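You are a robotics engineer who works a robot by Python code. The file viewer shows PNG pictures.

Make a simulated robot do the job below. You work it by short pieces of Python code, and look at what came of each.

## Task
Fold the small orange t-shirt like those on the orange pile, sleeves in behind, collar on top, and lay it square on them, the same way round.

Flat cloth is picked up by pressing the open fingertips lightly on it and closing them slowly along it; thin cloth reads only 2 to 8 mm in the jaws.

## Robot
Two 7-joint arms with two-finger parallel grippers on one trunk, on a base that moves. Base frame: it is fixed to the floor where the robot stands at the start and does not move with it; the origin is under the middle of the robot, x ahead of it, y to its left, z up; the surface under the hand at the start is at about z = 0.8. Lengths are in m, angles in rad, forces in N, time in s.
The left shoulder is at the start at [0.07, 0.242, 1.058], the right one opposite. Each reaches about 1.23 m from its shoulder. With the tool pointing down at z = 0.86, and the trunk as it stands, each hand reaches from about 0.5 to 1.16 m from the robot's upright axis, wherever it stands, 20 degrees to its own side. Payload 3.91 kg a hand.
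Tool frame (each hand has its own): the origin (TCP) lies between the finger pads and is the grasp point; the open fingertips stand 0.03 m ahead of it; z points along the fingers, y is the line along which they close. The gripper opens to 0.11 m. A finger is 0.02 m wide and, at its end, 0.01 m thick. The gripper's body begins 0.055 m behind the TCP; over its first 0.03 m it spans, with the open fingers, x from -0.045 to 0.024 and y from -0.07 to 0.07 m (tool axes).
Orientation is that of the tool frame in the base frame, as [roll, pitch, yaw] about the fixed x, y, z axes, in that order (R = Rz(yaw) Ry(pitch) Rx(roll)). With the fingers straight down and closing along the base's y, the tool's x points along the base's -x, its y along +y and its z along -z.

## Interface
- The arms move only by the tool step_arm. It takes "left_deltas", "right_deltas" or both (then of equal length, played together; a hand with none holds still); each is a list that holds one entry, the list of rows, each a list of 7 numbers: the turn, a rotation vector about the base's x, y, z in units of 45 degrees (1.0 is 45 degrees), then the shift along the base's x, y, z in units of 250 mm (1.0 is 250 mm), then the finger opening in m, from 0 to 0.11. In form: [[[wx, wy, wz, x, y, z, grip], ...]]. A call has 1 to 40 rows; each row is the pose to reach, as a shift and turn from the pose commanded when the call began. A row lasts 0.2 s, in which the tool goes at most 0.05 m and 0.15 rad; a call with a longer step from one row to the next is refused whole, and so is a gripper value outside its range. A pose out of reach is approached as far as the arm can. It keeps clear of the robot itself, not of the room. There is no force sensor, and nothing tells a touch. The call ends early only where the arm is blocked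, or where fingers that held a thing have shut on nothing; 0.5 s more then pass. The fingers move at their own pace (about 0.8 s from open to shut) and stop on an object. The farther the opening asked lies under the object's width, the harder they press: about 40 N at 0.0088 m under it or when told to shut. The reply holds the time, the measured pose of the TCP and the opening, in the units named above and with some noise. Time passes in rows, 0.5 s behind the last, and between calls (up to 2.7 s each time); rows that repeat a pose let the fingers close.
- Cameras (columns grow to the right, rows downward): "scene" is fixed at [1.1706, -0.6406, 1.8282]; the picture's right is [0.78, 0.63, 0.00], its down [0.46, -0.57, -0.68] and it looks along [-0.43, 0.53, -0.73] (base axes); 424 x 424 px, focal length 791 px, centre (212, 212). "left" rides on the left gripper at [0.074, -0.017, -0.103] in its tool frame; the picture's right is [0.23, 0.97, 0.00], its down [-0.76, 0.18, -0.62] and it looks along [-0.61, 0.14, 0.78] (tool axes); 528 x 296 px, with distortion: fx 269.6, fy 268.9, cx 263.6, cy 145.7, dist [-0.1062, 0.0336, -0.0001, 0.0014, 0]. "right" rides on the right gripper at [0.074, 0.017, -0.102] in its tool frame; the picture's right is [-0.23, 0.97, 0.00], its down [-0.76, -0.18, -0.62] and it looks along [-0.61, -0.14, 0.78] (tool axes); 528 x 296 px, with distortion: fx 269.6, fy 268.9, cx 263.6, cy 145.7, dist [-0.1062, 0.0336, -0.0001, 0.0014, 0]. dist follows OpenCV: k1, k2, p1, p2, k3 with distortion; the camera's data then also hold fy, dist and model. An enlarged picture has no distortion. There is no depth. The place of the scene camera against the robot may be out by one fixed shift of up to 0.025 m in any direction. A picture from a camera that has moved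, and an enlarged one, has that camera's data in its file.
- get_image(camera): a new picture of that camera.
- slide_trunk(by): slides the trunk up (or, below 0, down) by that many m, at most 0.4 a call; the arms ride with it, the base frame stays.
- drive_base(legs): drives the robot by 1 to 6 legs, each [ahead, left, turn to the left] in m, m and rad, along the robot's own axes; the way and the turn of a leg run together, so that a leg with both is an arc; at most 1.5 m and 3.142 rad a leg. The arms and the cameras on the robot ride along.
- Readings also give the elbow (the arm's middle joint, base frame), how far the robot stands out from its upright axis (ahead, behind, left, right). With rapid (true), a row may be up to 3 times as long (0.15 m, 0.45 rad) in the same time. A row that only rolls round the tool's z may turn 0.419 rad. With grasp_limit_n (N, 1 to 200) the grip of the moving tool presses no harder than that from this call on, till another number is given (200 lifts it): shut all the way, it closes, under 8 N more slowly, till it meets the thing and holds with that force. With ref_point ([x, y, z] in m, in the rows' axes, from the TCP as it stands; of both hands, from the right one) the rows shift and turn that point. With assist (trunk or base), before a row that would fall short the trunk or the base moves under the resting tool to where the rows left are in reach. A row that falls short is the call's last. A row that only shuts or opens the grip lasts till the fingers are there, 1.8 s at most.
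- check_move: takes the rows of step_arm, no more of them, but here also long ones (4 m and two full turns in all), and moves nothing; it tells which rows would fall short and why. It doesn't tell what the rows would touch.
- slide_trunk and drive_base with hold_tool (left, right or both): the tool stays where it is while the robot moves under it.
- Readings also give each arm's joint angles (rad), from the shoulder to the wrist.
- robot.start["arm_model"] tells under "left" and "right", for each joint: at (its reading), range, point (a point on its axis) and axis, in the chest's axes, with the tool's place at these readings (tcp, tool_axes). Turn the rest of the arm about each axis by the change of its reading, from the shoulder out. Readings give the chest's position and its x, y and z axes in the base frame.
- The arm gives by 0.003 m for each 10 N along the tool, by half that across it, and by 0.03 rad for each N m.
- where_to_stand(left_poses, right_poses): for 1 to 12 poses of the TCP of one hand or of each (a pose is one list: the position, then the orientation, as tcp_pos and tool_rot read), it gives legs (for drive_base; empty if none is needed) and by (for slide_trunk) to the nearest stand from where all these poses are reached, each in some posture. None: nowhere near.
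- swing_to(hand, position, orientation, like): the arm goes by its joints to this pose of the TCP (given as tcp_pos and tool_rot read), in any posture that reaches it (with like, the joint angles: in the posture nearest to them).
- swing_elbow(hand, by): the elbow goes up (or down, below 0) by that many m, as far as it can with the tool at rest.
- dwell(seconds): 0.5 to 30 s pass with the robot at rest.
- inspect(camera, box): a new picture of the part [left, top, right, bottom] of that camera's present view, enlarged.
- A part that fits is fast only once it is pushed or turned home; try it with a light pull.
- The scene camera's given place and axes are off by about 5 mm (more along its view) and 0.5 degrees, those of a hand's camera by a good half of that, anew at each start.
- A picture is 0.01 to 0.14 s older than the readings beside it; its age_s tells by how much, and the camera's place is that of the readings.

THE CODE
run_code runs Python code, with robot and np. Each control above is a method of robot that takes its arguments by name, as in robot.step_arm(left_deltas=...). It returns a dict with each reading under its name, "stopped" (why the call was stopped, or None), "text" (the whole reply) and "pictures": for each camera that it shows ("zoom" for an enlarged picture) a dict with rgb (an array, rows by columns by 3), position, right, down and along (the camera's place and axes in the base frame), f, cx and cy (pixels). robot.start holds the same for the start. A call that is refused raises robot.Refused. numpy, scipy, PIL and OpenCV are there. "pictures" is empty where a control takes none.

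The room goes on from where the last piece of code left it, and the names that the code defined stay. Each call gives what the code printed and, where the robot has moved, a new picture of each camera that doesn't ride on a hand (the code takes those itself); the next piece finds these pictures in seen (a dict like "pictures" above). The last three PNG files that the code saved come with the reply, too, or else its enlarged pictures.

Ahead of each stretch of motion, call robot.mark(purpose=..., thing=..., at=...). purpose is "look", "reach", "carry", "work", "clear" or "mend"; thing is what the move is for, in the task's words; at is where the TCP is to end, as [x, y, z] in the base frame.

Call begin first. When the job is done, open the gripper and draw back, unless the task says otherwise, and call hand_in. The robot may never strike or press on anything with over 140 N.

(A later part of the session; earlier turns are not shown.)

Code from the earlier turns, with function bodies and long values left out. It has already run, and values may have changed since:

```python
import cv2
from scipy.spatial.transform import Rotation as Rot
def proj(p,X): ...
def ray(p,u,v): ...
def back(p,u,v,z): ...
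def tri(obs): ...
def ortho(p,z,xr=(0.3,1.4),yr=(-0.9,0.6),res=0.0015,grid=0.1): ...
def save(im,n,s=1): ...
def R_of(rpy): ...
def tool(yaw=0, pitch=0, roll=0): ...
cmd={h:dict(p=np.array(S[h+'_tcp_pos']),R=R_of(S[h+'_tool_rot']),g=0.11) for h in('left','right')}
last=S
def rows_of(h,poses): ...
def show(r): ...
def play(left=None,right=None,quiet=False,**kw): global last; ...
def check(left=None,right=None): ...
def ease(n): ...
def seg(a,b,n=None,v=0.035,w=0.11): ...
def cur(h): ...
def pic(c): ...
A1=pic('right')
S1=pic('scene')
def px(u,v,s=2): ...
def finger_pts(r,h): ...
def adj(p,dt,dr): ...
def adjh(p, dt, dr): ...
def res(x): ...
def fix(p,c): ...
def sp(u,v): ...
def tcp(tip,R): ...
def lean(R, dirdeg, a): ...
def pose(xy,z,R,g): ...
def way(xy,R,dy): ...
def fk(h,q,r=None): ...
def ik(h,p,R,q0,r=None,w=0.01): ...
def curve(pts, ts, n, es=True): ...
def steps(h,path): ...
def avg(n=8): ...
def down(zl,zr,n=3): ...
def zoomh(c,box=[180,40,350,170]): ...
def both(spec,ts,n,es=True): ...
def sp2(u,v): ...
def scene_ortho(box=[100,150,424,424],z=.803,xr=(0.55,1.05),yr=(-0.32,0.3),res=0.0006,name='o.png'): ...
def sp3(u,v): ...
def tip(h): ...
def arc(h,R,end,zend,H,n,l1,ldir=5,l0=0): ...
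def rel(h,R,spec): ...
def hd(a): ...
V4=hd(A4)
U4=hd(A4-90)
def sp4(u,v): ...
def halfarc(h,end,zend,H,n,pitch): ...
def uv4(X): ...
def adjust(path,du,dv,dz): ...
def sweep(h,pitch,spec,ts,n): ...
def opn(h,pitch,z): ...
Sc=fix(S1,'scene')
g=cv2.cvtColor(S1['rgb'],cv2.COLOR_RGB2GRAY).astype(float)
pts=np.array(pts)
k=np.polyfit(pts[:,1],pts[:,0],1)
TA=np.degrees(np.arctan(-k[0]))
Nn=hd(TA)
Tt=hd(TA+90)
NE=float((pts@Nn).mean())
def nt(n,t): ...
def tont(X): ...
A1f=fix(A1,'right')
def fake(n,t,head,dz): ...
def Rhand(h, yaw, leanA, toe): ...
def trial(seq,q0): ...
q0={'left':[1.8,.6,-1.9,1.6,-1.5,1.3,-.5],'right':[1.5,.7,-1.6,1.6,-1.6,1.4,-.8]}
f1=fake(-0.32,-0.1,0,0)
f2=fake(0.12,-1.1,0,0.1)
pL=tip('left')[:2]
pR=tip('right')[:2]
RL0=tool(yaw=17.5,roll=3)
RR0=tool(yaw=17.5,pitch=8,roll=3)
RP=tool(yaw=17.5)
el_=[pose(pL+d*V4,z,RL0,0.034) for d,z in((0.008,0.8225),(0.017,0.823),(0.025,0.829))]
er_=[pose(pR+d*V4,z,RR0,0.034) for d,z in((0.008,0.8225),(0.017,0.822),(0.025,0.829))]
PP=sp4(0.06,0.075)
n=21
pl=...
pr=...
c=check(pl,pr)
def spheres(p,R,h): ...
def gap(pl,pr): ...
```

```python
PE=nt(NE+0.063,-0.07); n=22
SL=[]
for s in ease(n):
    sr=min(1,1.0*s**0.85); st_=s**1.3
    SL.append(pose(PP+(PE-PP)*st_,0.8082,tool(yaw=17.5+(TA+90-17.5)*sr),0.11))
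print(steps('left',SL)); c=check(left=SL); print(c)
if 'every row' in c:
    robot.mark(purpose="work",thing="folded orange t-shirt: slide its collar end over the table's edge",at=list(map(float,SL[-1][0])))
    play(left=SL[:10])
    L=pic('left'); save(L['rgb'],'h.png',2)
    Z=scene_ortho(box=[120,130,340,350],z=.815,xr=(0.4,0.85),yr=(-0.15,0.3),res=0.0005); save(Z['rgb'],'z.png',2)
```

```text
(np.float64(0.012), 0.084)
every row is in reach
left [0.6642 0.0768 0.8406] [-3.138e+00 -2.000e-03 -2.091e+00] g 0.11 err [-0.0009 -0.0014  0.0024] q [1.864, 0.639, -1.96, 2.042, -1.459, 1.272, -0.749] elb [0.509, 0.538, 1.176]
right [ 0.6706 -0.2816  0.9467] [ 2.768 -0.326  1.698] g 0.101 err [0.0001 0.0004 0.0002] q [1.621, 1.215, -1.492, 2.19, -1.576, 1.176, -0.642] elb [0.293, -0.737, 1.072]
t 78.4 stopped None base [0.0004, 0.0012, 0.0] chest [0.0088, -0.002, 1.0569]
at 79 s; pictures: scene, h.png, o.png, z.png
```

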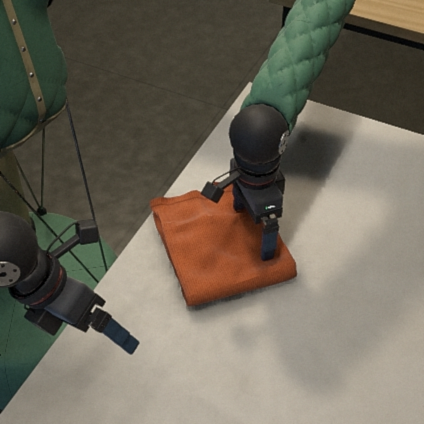

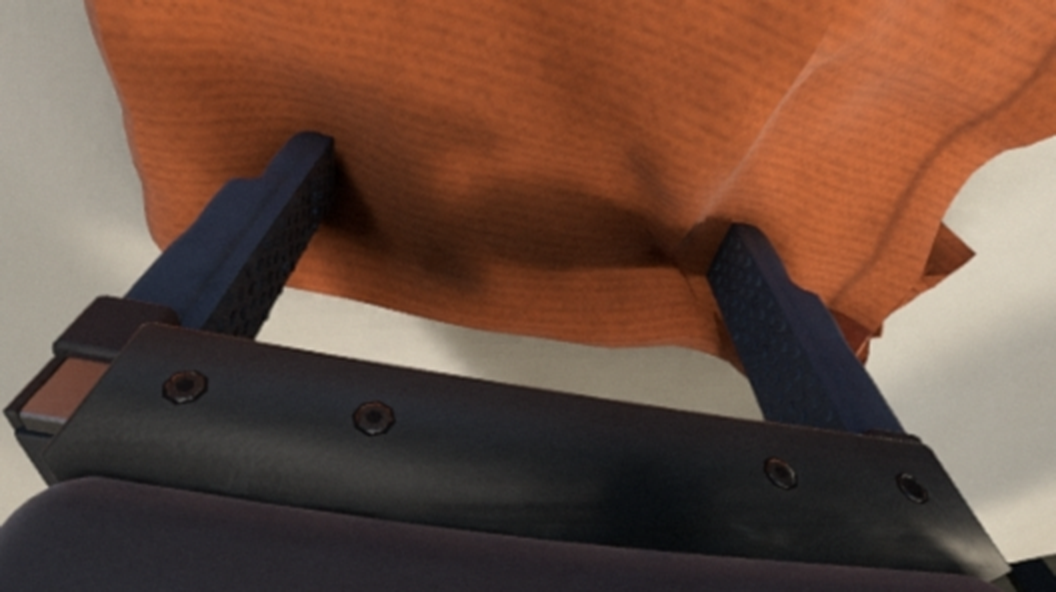

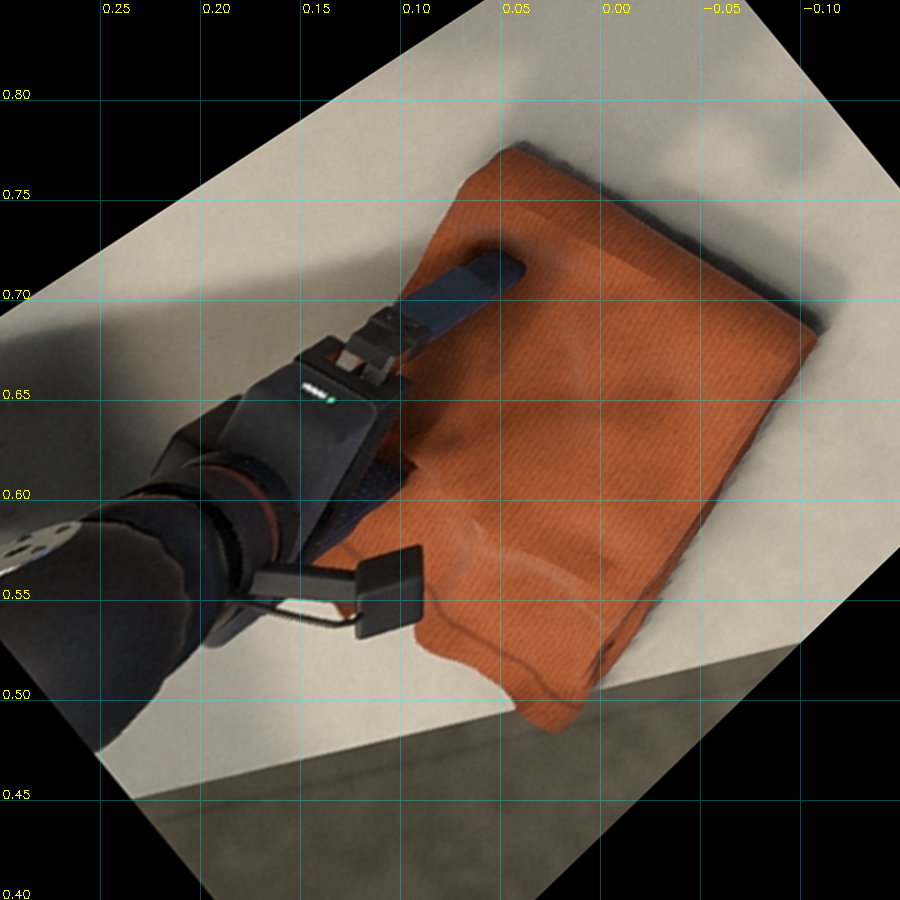

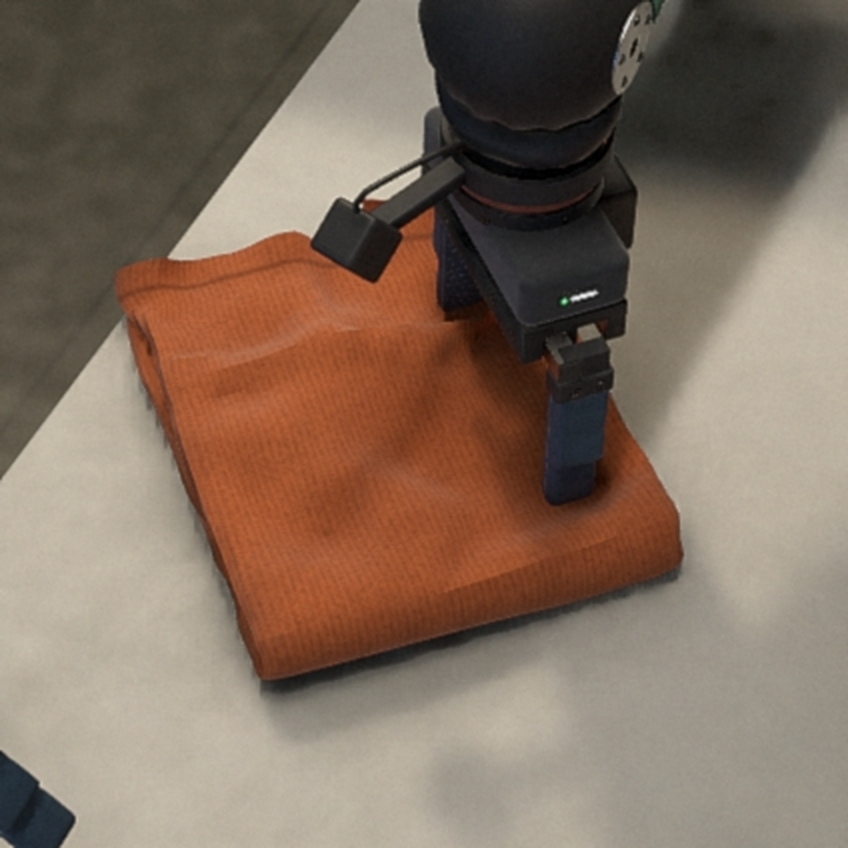

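```python
rest=SL[10:]; m=len(rest)
rest=[(p+np.r_[Nn*0.005,0]*(i+1)/m,R,g) for i,(p,R,g) in enumerate(rest)]
robot.mark(purpose="work",thing="folded orange t-shirt: slide its collar end over the table's edge",at=list(map(float,rest[-1][0])))
play(left=rest)
L=pic('left'); save(L['rgb'],'h.png',2)
Z=scene_ortho(box=[100,130,300,330],z=.815,xr=(0.35,0.8),yr=(-0.2,0.25),res=0.0005); save(Z['rgb'],'z.png',2)
```

```text
left [0.5524 0.0562 0.8404] [-3.142e+00 -2.000e-03 -1.340e+00] g 0.11 err [ 0.     -0.0017  0.0022] q [1.909, 0.625, -1.986, 2.267, -1.497, 1.232, 0.234] elb [0.507, 0.531, 1.196]
right [ 0.6707 -0.2815  0.9467] [ 2.768 -0.326  1.698] g 0.101 err [0.0002 0.0005 0.0002] q [1.62, 1.215, -1.492, 2.19, -1.578, 1.176, -0.642] elb [0.293, -0.736, 1.072]
t 81.2 stopped None base [0.0004, 0.0012, 0.0] chest [0.0086, -0.0021, 1.0571]
at 82 s; pictures: scene, h.png, o.png, z.png
```

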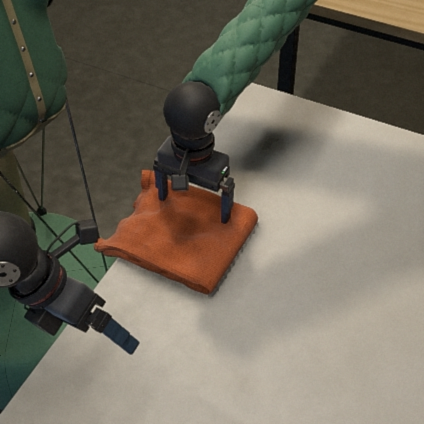

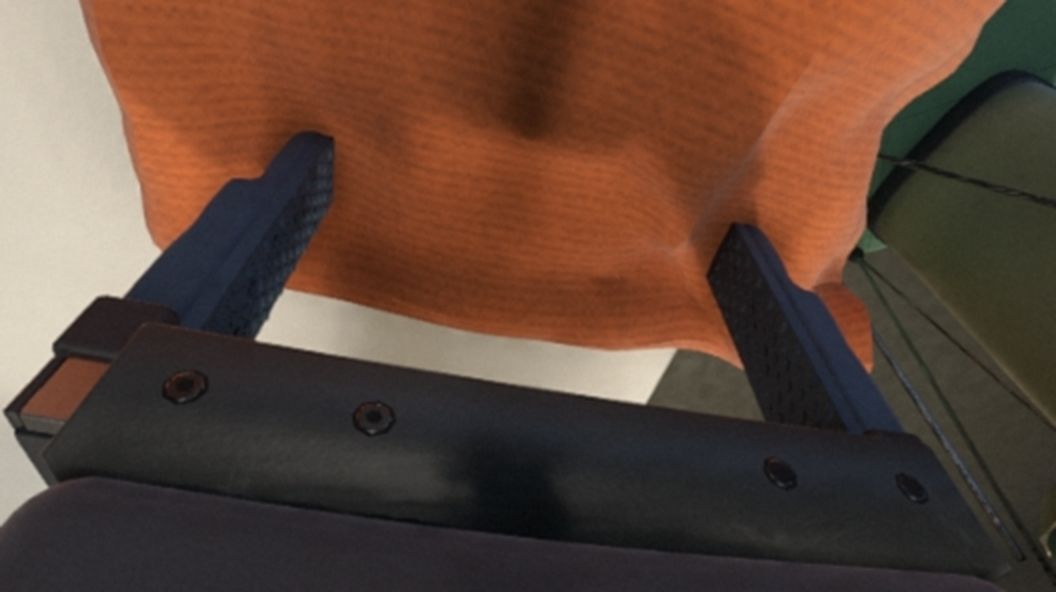

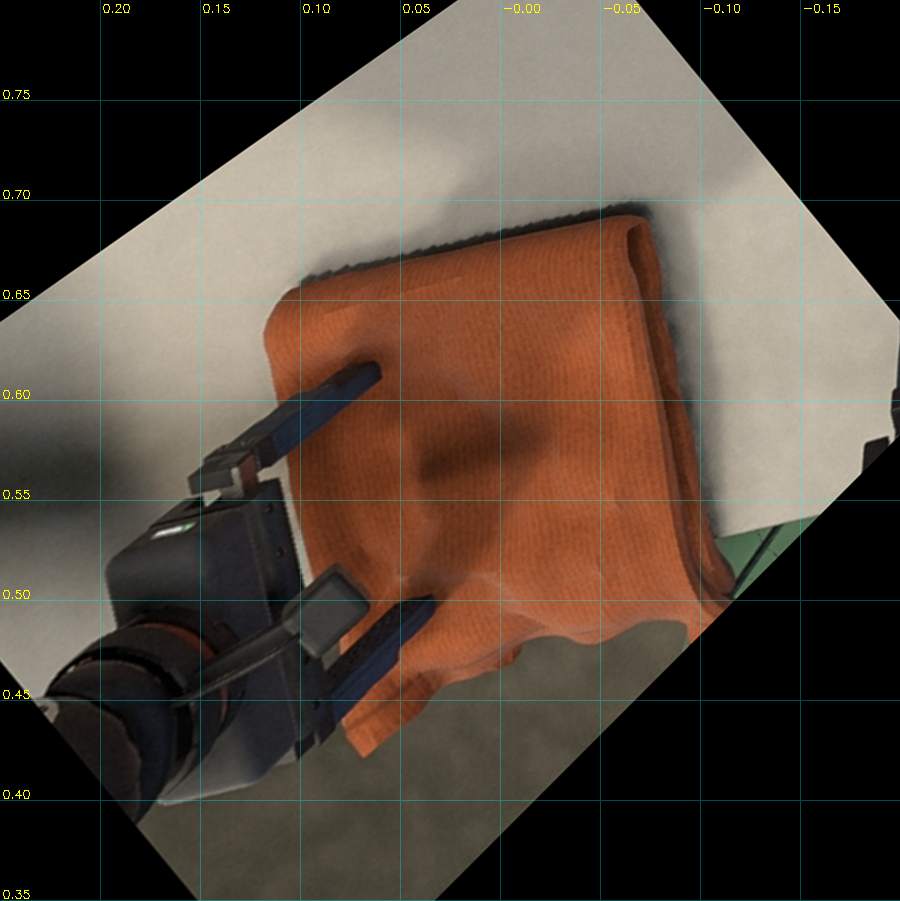

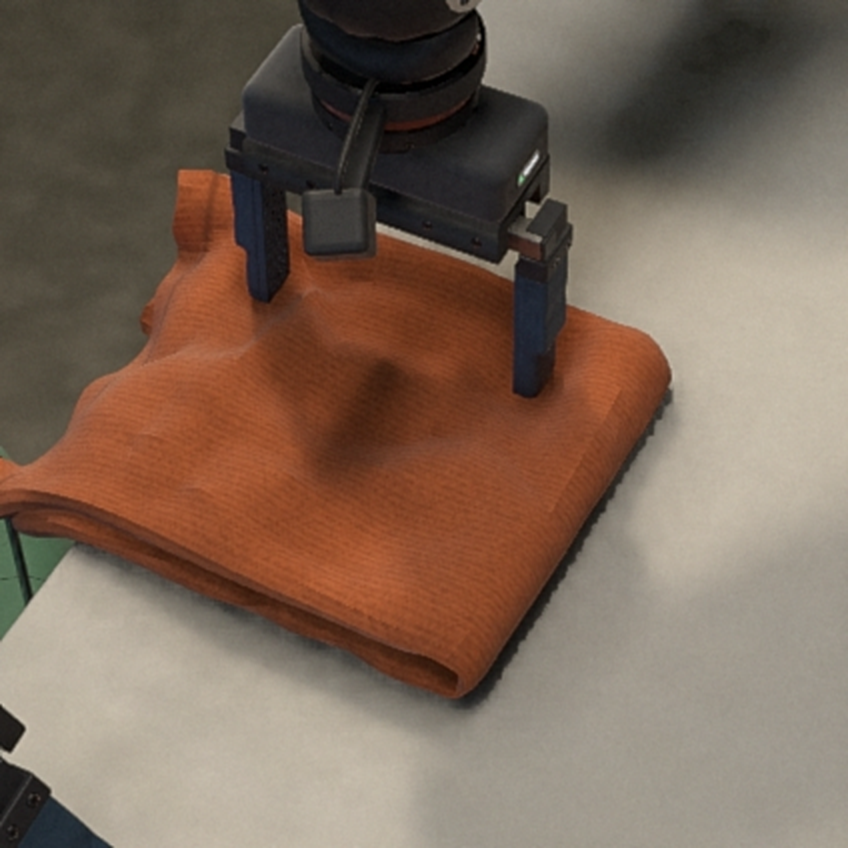

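```python
p0=tip('left')[:2]
pl=curve([cur('left'),pose(p0,0.845,cmd['left']['R'],0.11),pose(p0+[0.09,0.02],0.90,Rhand('left',-TA,22,0),0.11)],[0,.3,1],8)
print(steps('left',pl)); c=check(left=pl); print(c)
def sync(r):
    global last; last=r
    for h in('left','right'):
        cmd[h]['p']=np.array(r[h+'_tcp_pos']); cmd[h]['R']=R_of(r[h+'_tool_rot'])
def leg_to(xy,head):
    x,y,h=last['robot x, y, heading']; d=np.array(xy)-[x,y]; th=head-h
    a=h+th/2; k=1/np.sinc(th/2/np.pi)
    return [float(k*(d@[np.cos(a),np.sin(a)])),float(k*(d@[-np.sin(a),np.cos(a)])),float(th)]
if 'every row' in c:
    robot.mark(purpose="clear",thing="folded orange t-shirt",at=list(map(float,pl[-1][0])))
    play(left=pl)
    lg=leg_to(nt(-0.35,-0.13),np.radians(TA)); print(lg)
    robot.mark(purpose="reach",thing="folded orange t-shirt: back off to grip its collar end",at=list(map(float,np.r_[nt(0.28,-0.055),0.93])))
    r=robot.drive_base(legs=[lg]); sync(r); show(r); print(r['text'][:300])
    L=pic('left');Rr=pic('right')
    save(np.vstack([L['rgb'],Rr['rgb']]),'h.png',2)
    Z=scene_ortho(box=[80,130,280,330],z=.81,xr=(0.35,0.8),yr=(-0.2,0.25),res=0.0005); save(Z['rgb'],'z.png',2)
```

```text
(np.float64(0.023), 0.101)
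every row is in reach
left [0.6298 0.078  0.929 ] [-2.758e+00  2.000e-03 -1.571e+00] g 0.11 err [-0.0014  0.0001  0.0012] q [2.053, 0.674, -1.977, 2.267, -1.745, 1.258, 0.035] elb [0.47, 0.553, 1.251]
right [ 0.6707 -0.2814  0.9467] [ 2.768 -0.326  1.698] g 0.101 err [0.0002 0.0006 0.0002] q [1.62, 1.215, -1.492, 2.19, -1.576, 1.176, -0.644] elb [0.293, -0.737, 1.072]
t 87.0 stopped None base [0.0004, 0.0012, 0.0] chest [0.0086, -0.0018, 1.057]
[-0.3339849434584897, -0.17094939065946527, 0.23073208738870424]
left [0.282  0.0117 0.9267] [-2.761  0.    -1.34 ] g 0.11 err [0. 0. 0.] q [2.051, 0.675, -1.979, 2.264, -1.745, 1.257, 0.033] elb [0.016, 0.437, 1.249]
right [ 0.4037 -0.3288  0.9448] [ 2.772 -0.325  1.927] g 0.101 err [0. 0. 0.] q [1.62, 1.211, -1.494, 2.187, -1.578, 1.176, -0.644] elb [0.138, -0.859, 1.071]
t 89.5 stopped None base [-0.3155, -0.2102, 0.233] chest [-0.3057, -0.2083, 1.0569]
time_s: 89.5
left_tcp_pos: [0.282, 0.0117, 0.9267]
left_tool_rot: [-2.761, 0.0, -1.34]
left_grip_width: 0.11
left_joint angles: [2.051, 0.675, -1.979, 2.264, -1.745, 1.257, 0.033]
left_elbow: [0.016, 0.437, 1.249]
right_tcp_pos: [0.4037, -0.3288, 0.9448]
right_tool_rot: [2.772, -0.325, 1.927]
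right_
at 89 s; pictures: scene, h.png, o.png, z.png
```

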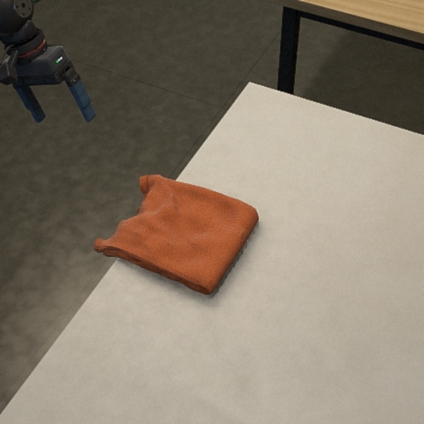

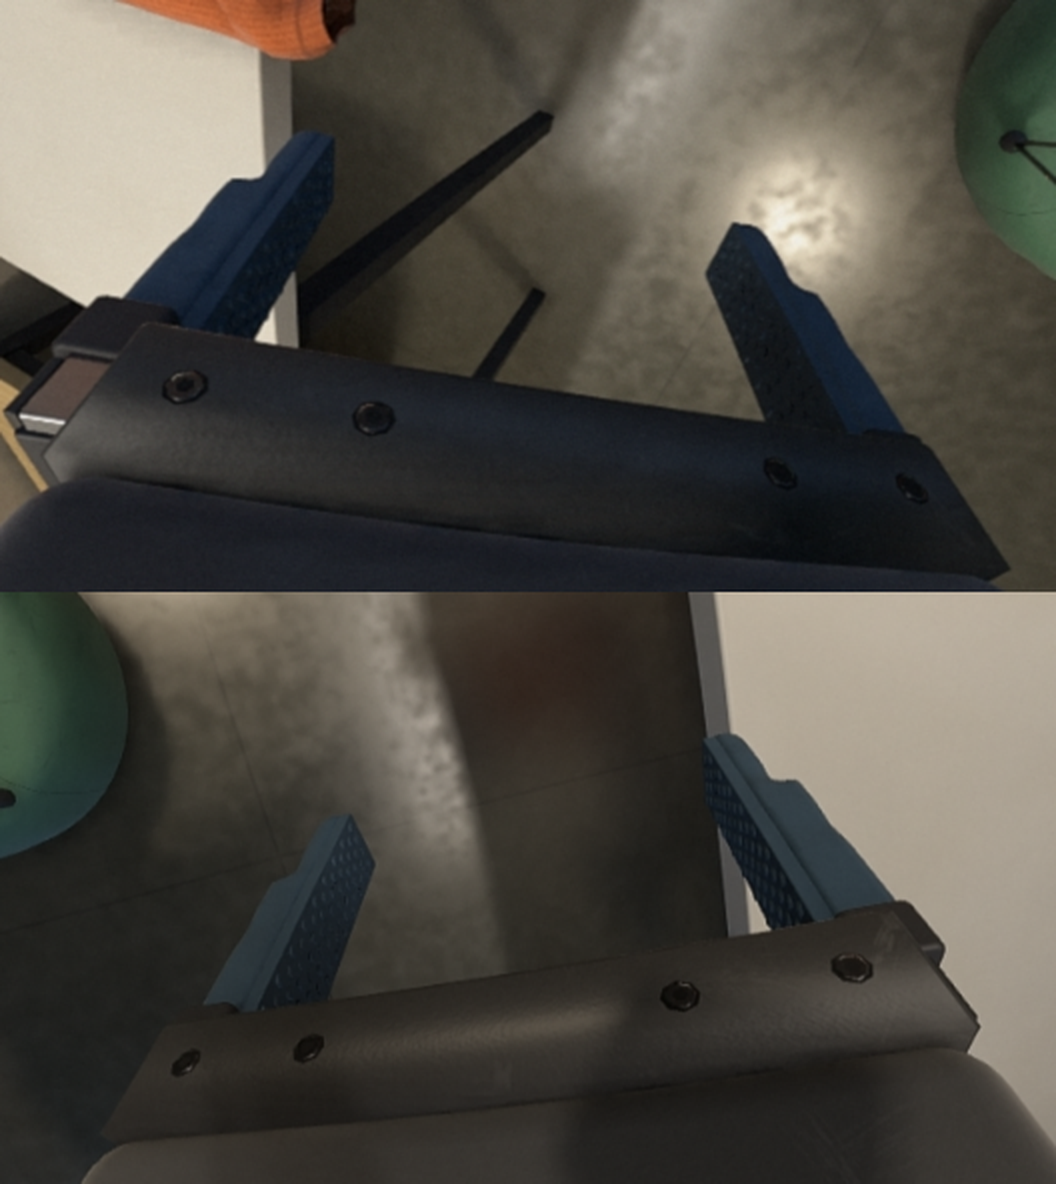

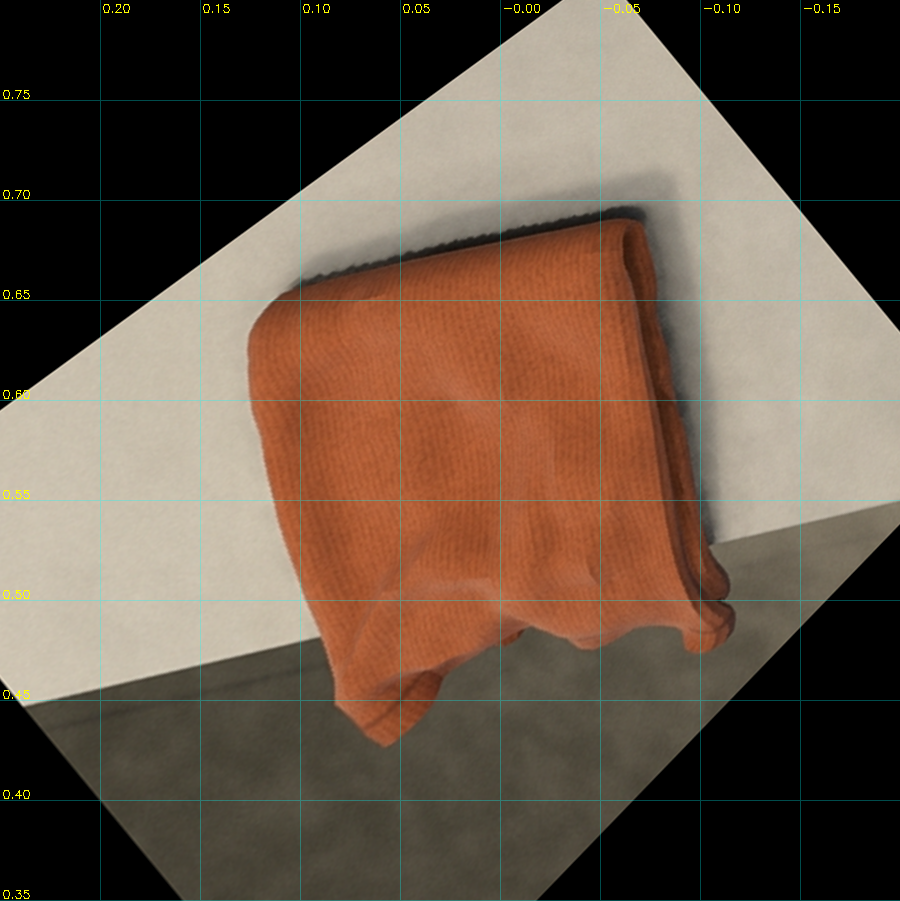

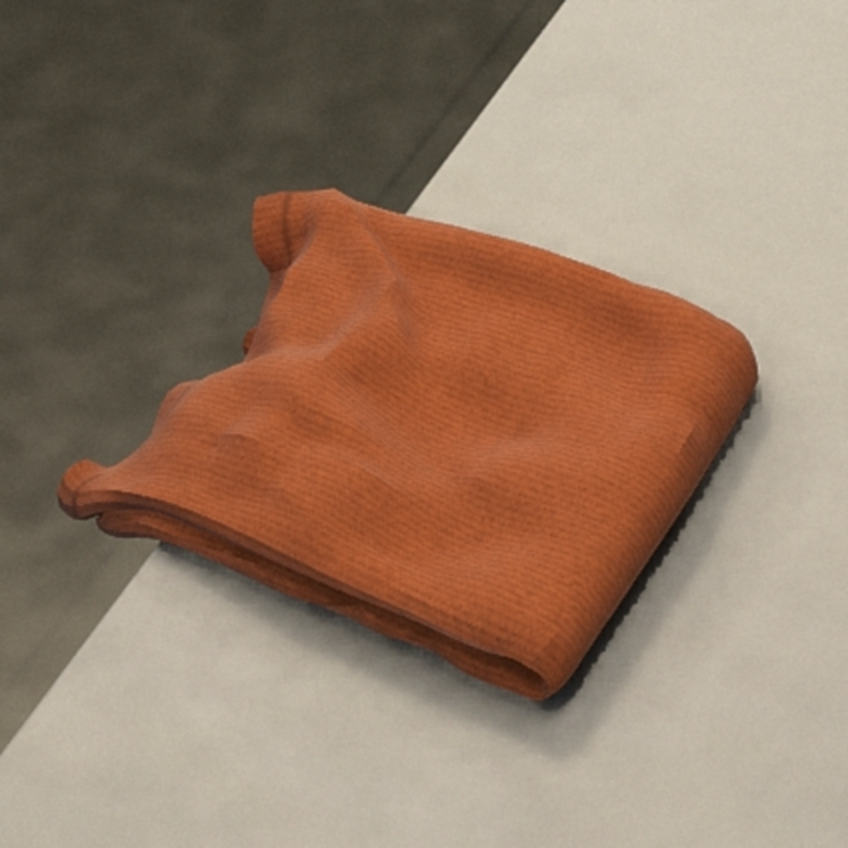

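```python
Lf=fix(L,'left');Rf=fix(Rr,'right')
print('edge by left cam',tont(back(Lf,*px(259,60),.799)),tont(back(Lf,*px(264,170),.799)),' right cam',tont(back(Rf,*px(713,600-592),.799)),tont(back(Rf,*px(731,730-592),.799)))
ZG=robot.inspect(camera='scene',box=[0,50,110,160])['pictures']['zoom']
im=cv2.resize(ZG['rgb'],None,fx=2,fy=2,interpolation=cv2.INTER_CUBIC)
for f in finger_pts(last,'left'):
    uv=(proj(fix(ZG,'scene'),f)+.5)*2-.5; cv2.polylines(im,[uv.round().astype(np.int32)],True,(255,255,0),1)
save(im,'z1.png')
TC=-0.128
GL=Rhand('left',0,62,0); GR=Rhand('right',0,62,28)
def lowtip(h,R,g,n,t,z):
    # pose whose lower pad's tip edge is at (n,t,z)
    y=R.apply([0,1,0]); y=y if y[2]>0 else -y
    return (np.r_[nt(n,t),z]+y*g/2-R.apply([0,0,.03]),R,g)
pl=curve([cur('left'),lowtip('left',GL,.11,NE-0.10,TC+0.076,0.765)],[0,1],13)
pr=curve([cur('right'),lowtip('right',GR,.11,NE-0.10,TC-0.076-0.045,0.765)],[0,1],13)
gl=lowtip('left',GL,.11,NE-0.01,TC+0.076,0.755); gr=lowtip('right',GR,.11,NE-0.01,TC-0.076,0.755)
gl2=lowtip('left',GL,.012,NE-0.005,TC+0.076,0.80); gr2=lowtip('right',GR,.012,NE-0.005,TC-0.076,0.80)
print(steps('left',pl),steps('right',pr),gap(pl+[gl,gl2],pr+[gr,gr2])); print(check(pl+[gl,gl2],pr+[gr,gr2]))
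```

```text
edge by left cam [ 0.4784 -0.0186] [0.4791 0.0483]  right cam [ 0.4804 -0.3398] [ 0.482  -0.4095]
(np.float64(0.014), 0.069) (np.float64(0.02), 0.074) 0.034
every row is in reach
at 89 s; pictures: scene, z1.png
```

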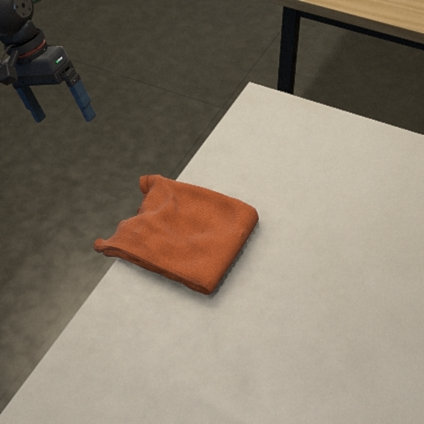

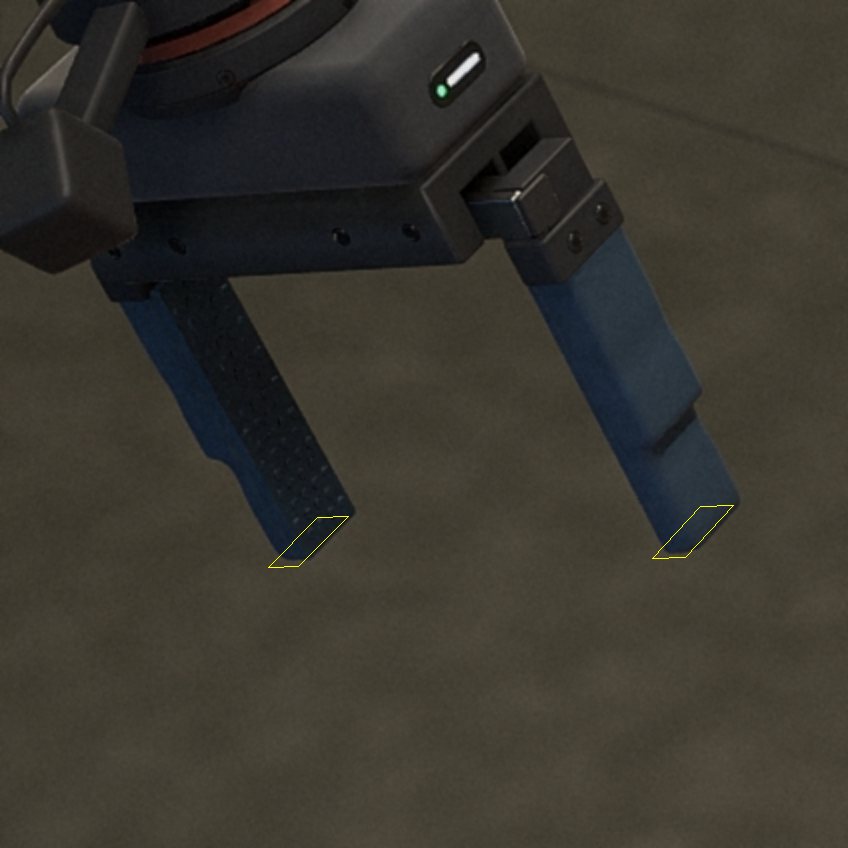

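```python
robot.mark(purpose="reach",thing="folded orange t-shirt, corners of the collar end",at=list(map(float,pl[-1][0])))
play(pl,pr)
L=pic('left');Rr=pic('right')
save(np.vstack([L['rgb'],Rr['rgb']]),'h.png',2)
Z=robot.inspect(camera='scene',box=[30,110,230,310])['pictures']['zoom']; save(Z['rgb'],'z.png',2)
```

```text
left [0.3816 0.036  0.8296] [-2.061e+00  2.000e-03 -1.339e+00] g 0.11 err [-0.0025 -0.0008  0.002 ] q [1.836, 0.599, -2.162, 2.217, -2.793, 1.36, 0.433] elb [0.075, 0.418, 1.158]
right [ 0.4327 -0.1689  0.8278] [ 2.007 -0.222  2.244] g 0.11 err [-0.0027 -0.0009  0.0018] q [1.218, 0.995, -1.48, 2.215, -2.845, 0.749, -0.171] elb [0.205, -0.781, 0.947]
t 92.6 stopped None base [-0.3152, -0.21, 0.233] chest [-0.3061, -0.2081, 1.0561]
at 93 s; pictures: scene, h.png, z.png
```

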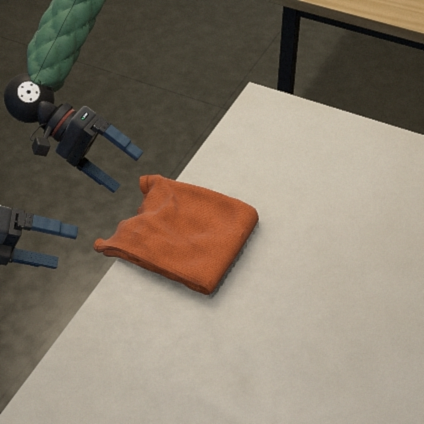

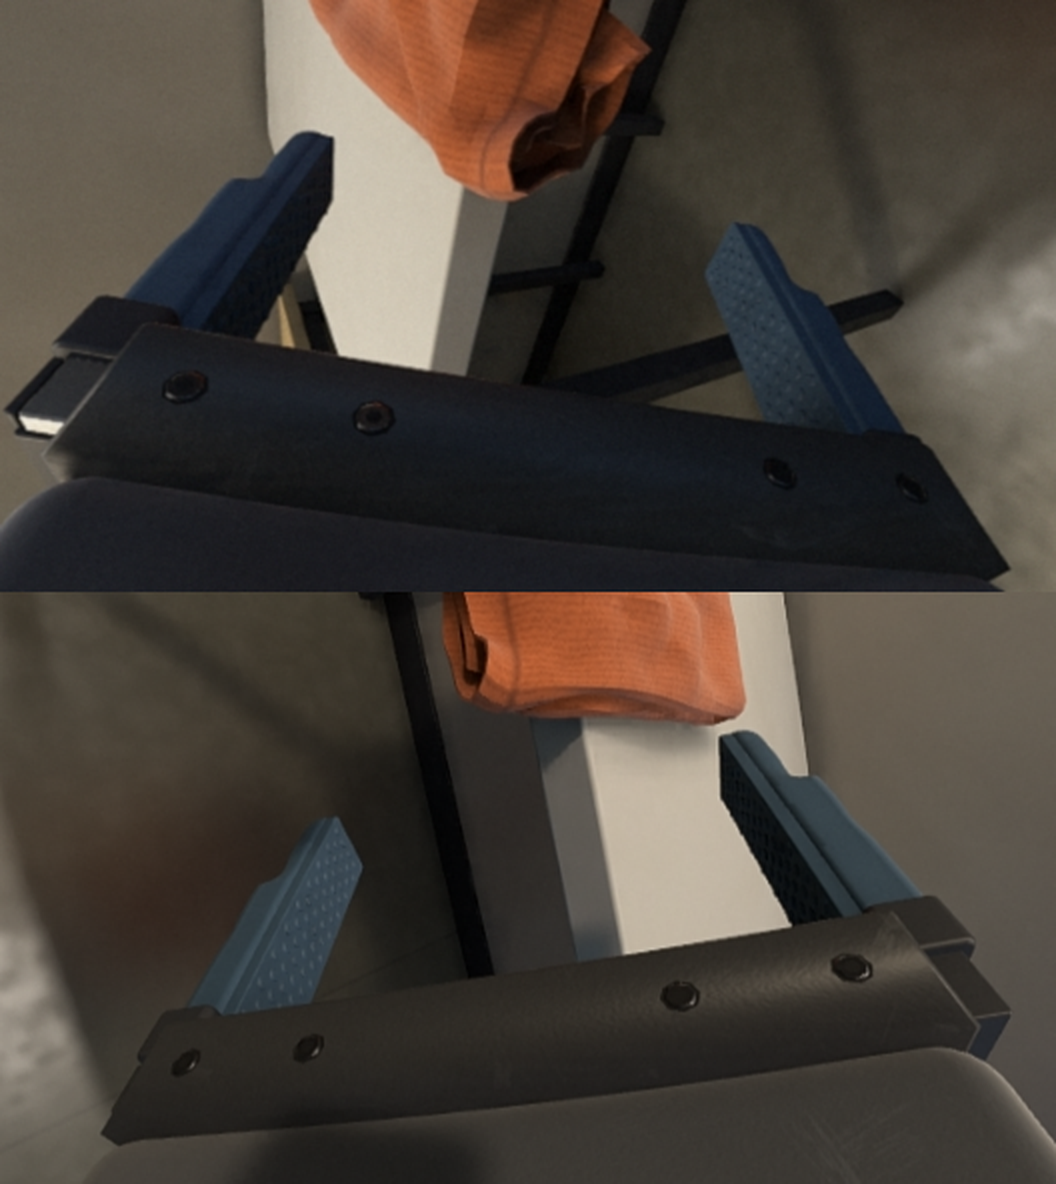

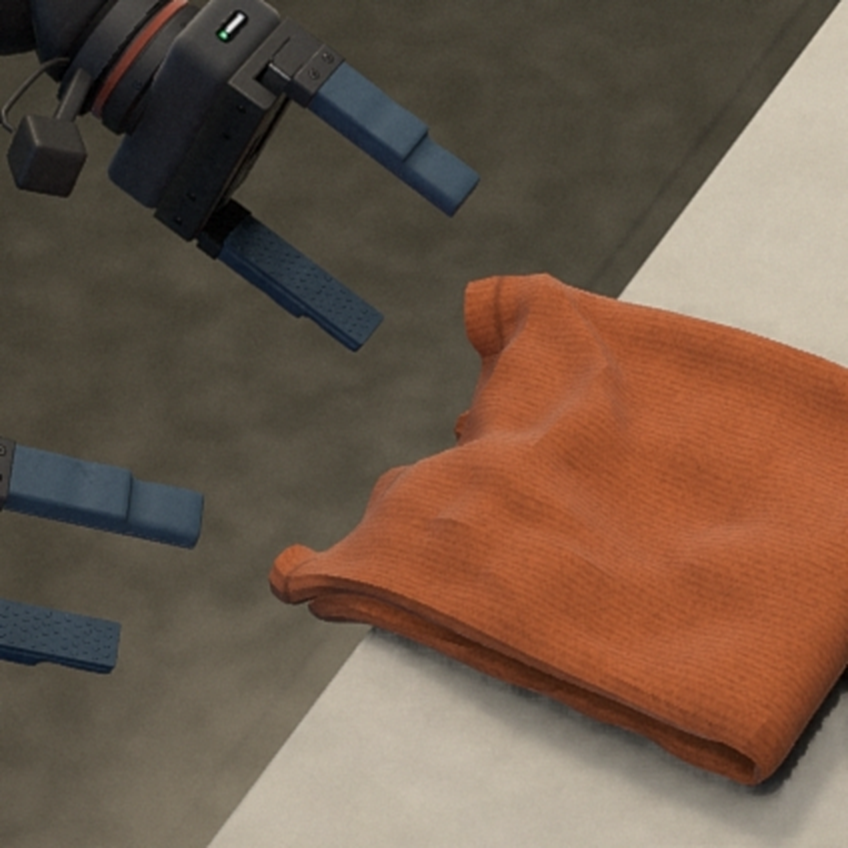

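```python
Zl=zoomh('left',[190,0,370,115]); Zr=zoomh('right',[200,0,380,100])
save(np.vstack([Zl['rgb'],Zr['rgb']]),'z1.png',2)
Lf=fix(L,'left');Rf=fix(Rr,'right');Zs_=fix(Z,'scene')
def T_(name,obs):
    X,e=tri(obs); print(name,tont(X),X[2].round(4),e)
T_('L hem corner',[(Lf,*px(520,197)),(Zs_,*px(468,283))])
T_('L bump',[(Lf,*px(445,175)),(Zs_,*px(546,274))])
T_('L collar tip',[(Lf,*px(651,50)),(Zs_,*px(456,432))])
T_('R hem corner',[(Rf,*px(475,700-592)),(Zs_,*px(275,592))])
print('edge L',tont(back(Lf,*px(462,195),.799)),tont(back(Lf,*px(434,365),.799)),'R',tont(back(Rf,*px(585,725-592),.799)),tont(back(Rf,*px(621,950-592),.799)))
print('right side at edge',tont(back(Rf,*px(583,718-592),.805)),tont(back(Zs_,*px(375,625),.803)),'left side',tont(back(Lf,*px(464,185),.81)),tont(back(Zs_,*px(620,300),.82)))
# overlay planned closed-grip fingertips
def draw(p,pose_,col=(255,255,0),im=None,s=2):
    im=cv2.resize(p['rgb'],None,fx=s,fy=s,interpolation=cv2.INTER_CUBIC) if im is None else im
    P_,R,g=pose_
    for sy in(-1,1):
        q=np.array([P_+R.apply([x,sy*g/2,z]) for x,z in((-.01,-0.02),(-.01,.03),(.01,.03),(.01,-0.02))])
        cv2.polylines(im,[((proj(p,q)+.5)*s-.5).round().astype(np.int32)],False,col,1)
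    return im
im=draw(Zs_,gl2); im=draw(Zs_,gr2,im=im); save(im,'z2.png')
save(np.vstack([draw(Lf,gl2),draw(Rf,gr2)]),'z3.png')
```

```text
L hem corner [ 0.4267 -0.0399] 0.8049 [array([-1.9,  1.8]), array([-0.6,  1.9])]
L bump [ 0.4599 -0.0301] 0.8165 [array([-1.3,  1.3]), array([-0.3,  1.5])]
L collar tip [ 0.4411 -0.085 ] 0.7602 [array([-4.9,  4. ]), array([-2.8,  3.7])]
R hem corner [ 0.4336 -0.209 ] 0.7852 [array([ 0.6, -1.9]), array([-0.9,  1.5])]
edge L [ 0.4759 -0.0121] [0.4734 0.0912] R [ 0.4846 -0.2228] [ 0.4806 -0.32  ]
right side at edge [ 0.4721 -0.2214] [ 0.4869 -0.2165] left side [ 0.4547 -0.0297] [ 0.4963 -0.0314]
at 93 s; pictures: z1.png, z2.png, z3.png
```

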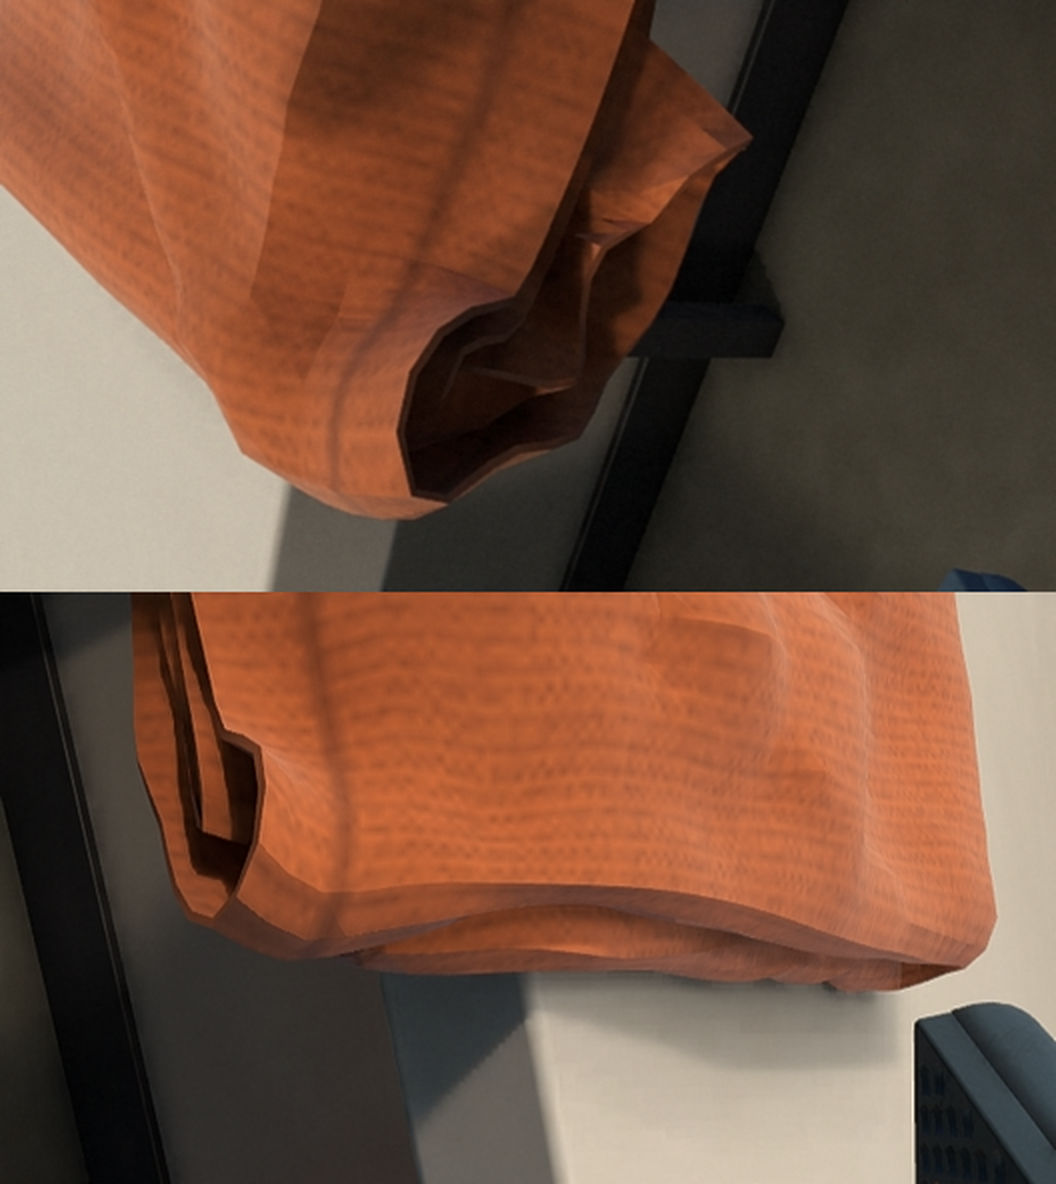

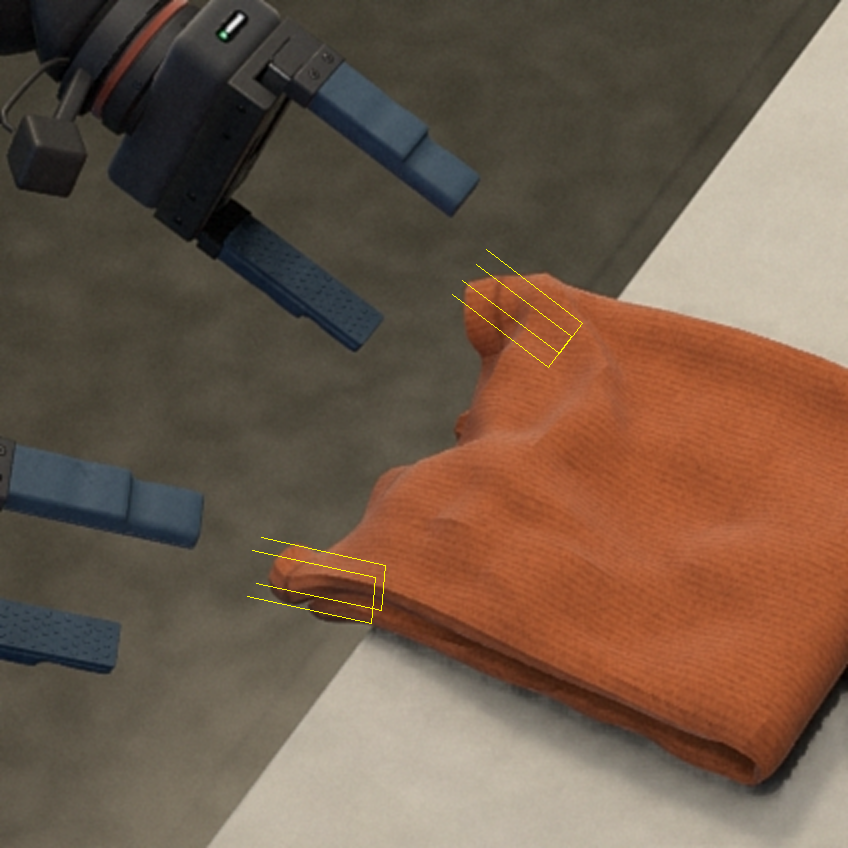

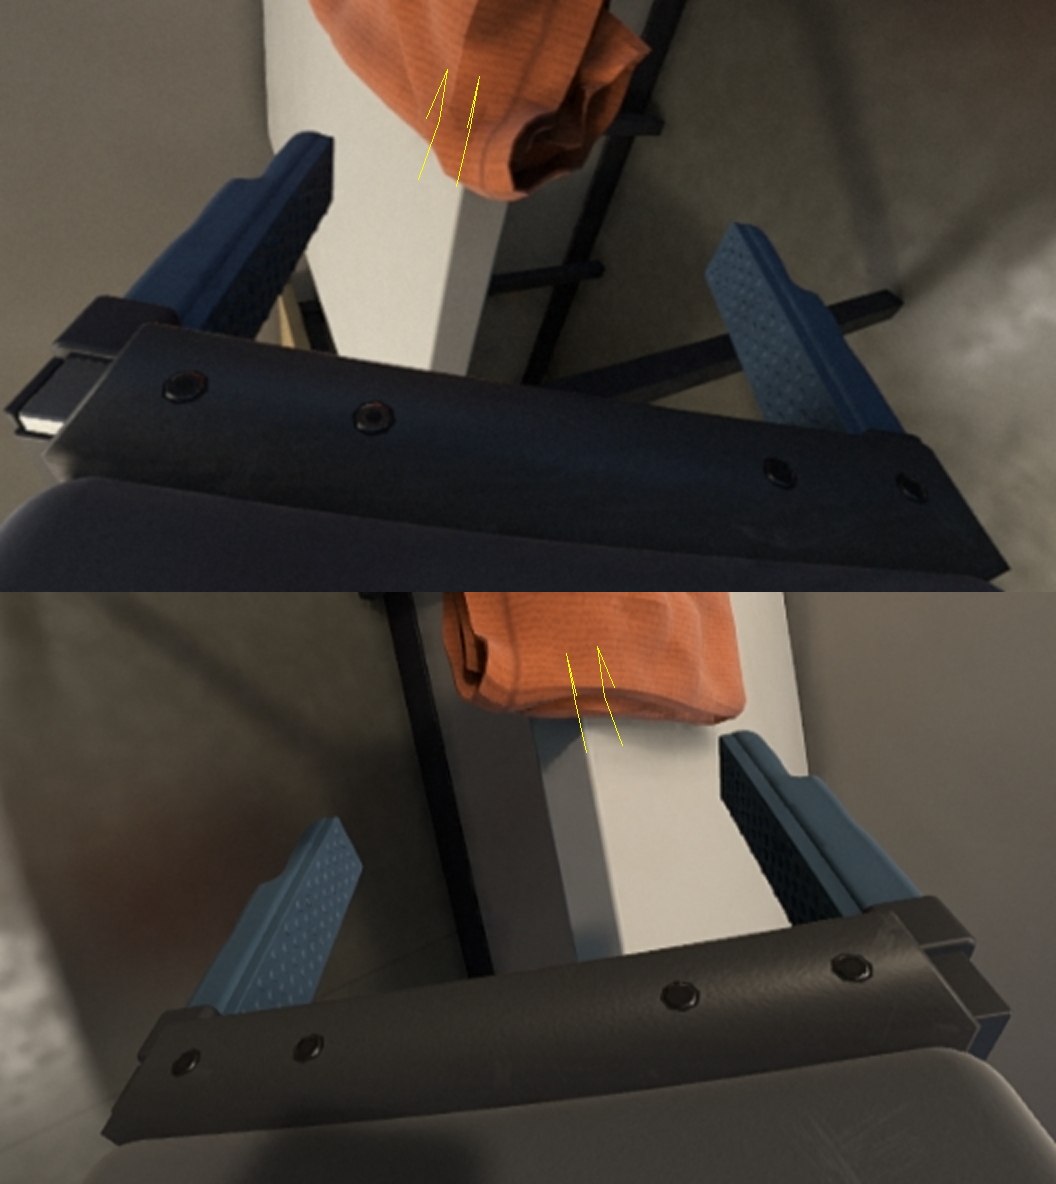

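```python
NE2=0.481
def grasp(h,R,t,dn,dt):
    a=curve([cur(h),lowtip(h,R,.11,NE2-0.055,t+dt,0.748),lowtip(h,R,.11,NE2-dn-0.004,t,0.750)],[0,.55,1],7)
    b=[lowtip(h,R,g,NE2-dn-e,t,z) for g,e,z in[(.103,.003,.757),(.094,.002,.768),(.084,.001,.780),(.074,0,.791),(.064,0,.799),(.054,0,.803),(.044,0,.804)]]
    return a+b
pl=grasp('left',GL,-0.049,0.006,0); pr=grasp('right',GR,-0.194,0.009,-0.02)
print(steps('left',pl),steps('right',pr),gap(pl,pr)); c=check(pl,pr); print(c)
if 'every row' in c:
    robot.mark(purpose="reach",thing="folded orange t-shirt, corners of the collar end",at=list(map(float,pl[-1][0])))
    play(pl,pr)
    L=pic('left');Rr=pic('right')
    save(np.vstack([L['rgb'],Rr['rgb']]),'h.png',2)
    Z=robot.inspect(camera='scene',box=[50,130,210,290])['pictures']['zoom']; save(Z['rgb'],'z.png',2)
```

```text
(np.float64(0.016), 0.0) (np.float64(0.018), 0.0) 0.028
every row is in reach
left [0.4559 0.0567 0.8388] [-2.058 -0.005 -1.339] g 0.0441 err [-0.002  -0.0005  0.0013] q [1.843, 0.586, -2.147, 2.061, -2.761, 1.225, 0.377] elb [0.079, 0.413, 1.163]
right [ 0.4926 -0.0985  0.8375] [ 2.011 -0.222  2.239] g 0.0439 err [-0.0018 -0.0009  0.0016] q [1.278, 0.834, -1.487, 2.049, -2.779, 0.756, -0.202] elb [0.258, -0.71, 0.947]
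t 95.8 stopped None base [-0.3152, -0.21, 0.233] chest [-0.3053, -0.2073, 1.0567]
at 96 s; pictures: scene, h.png, z.png
```

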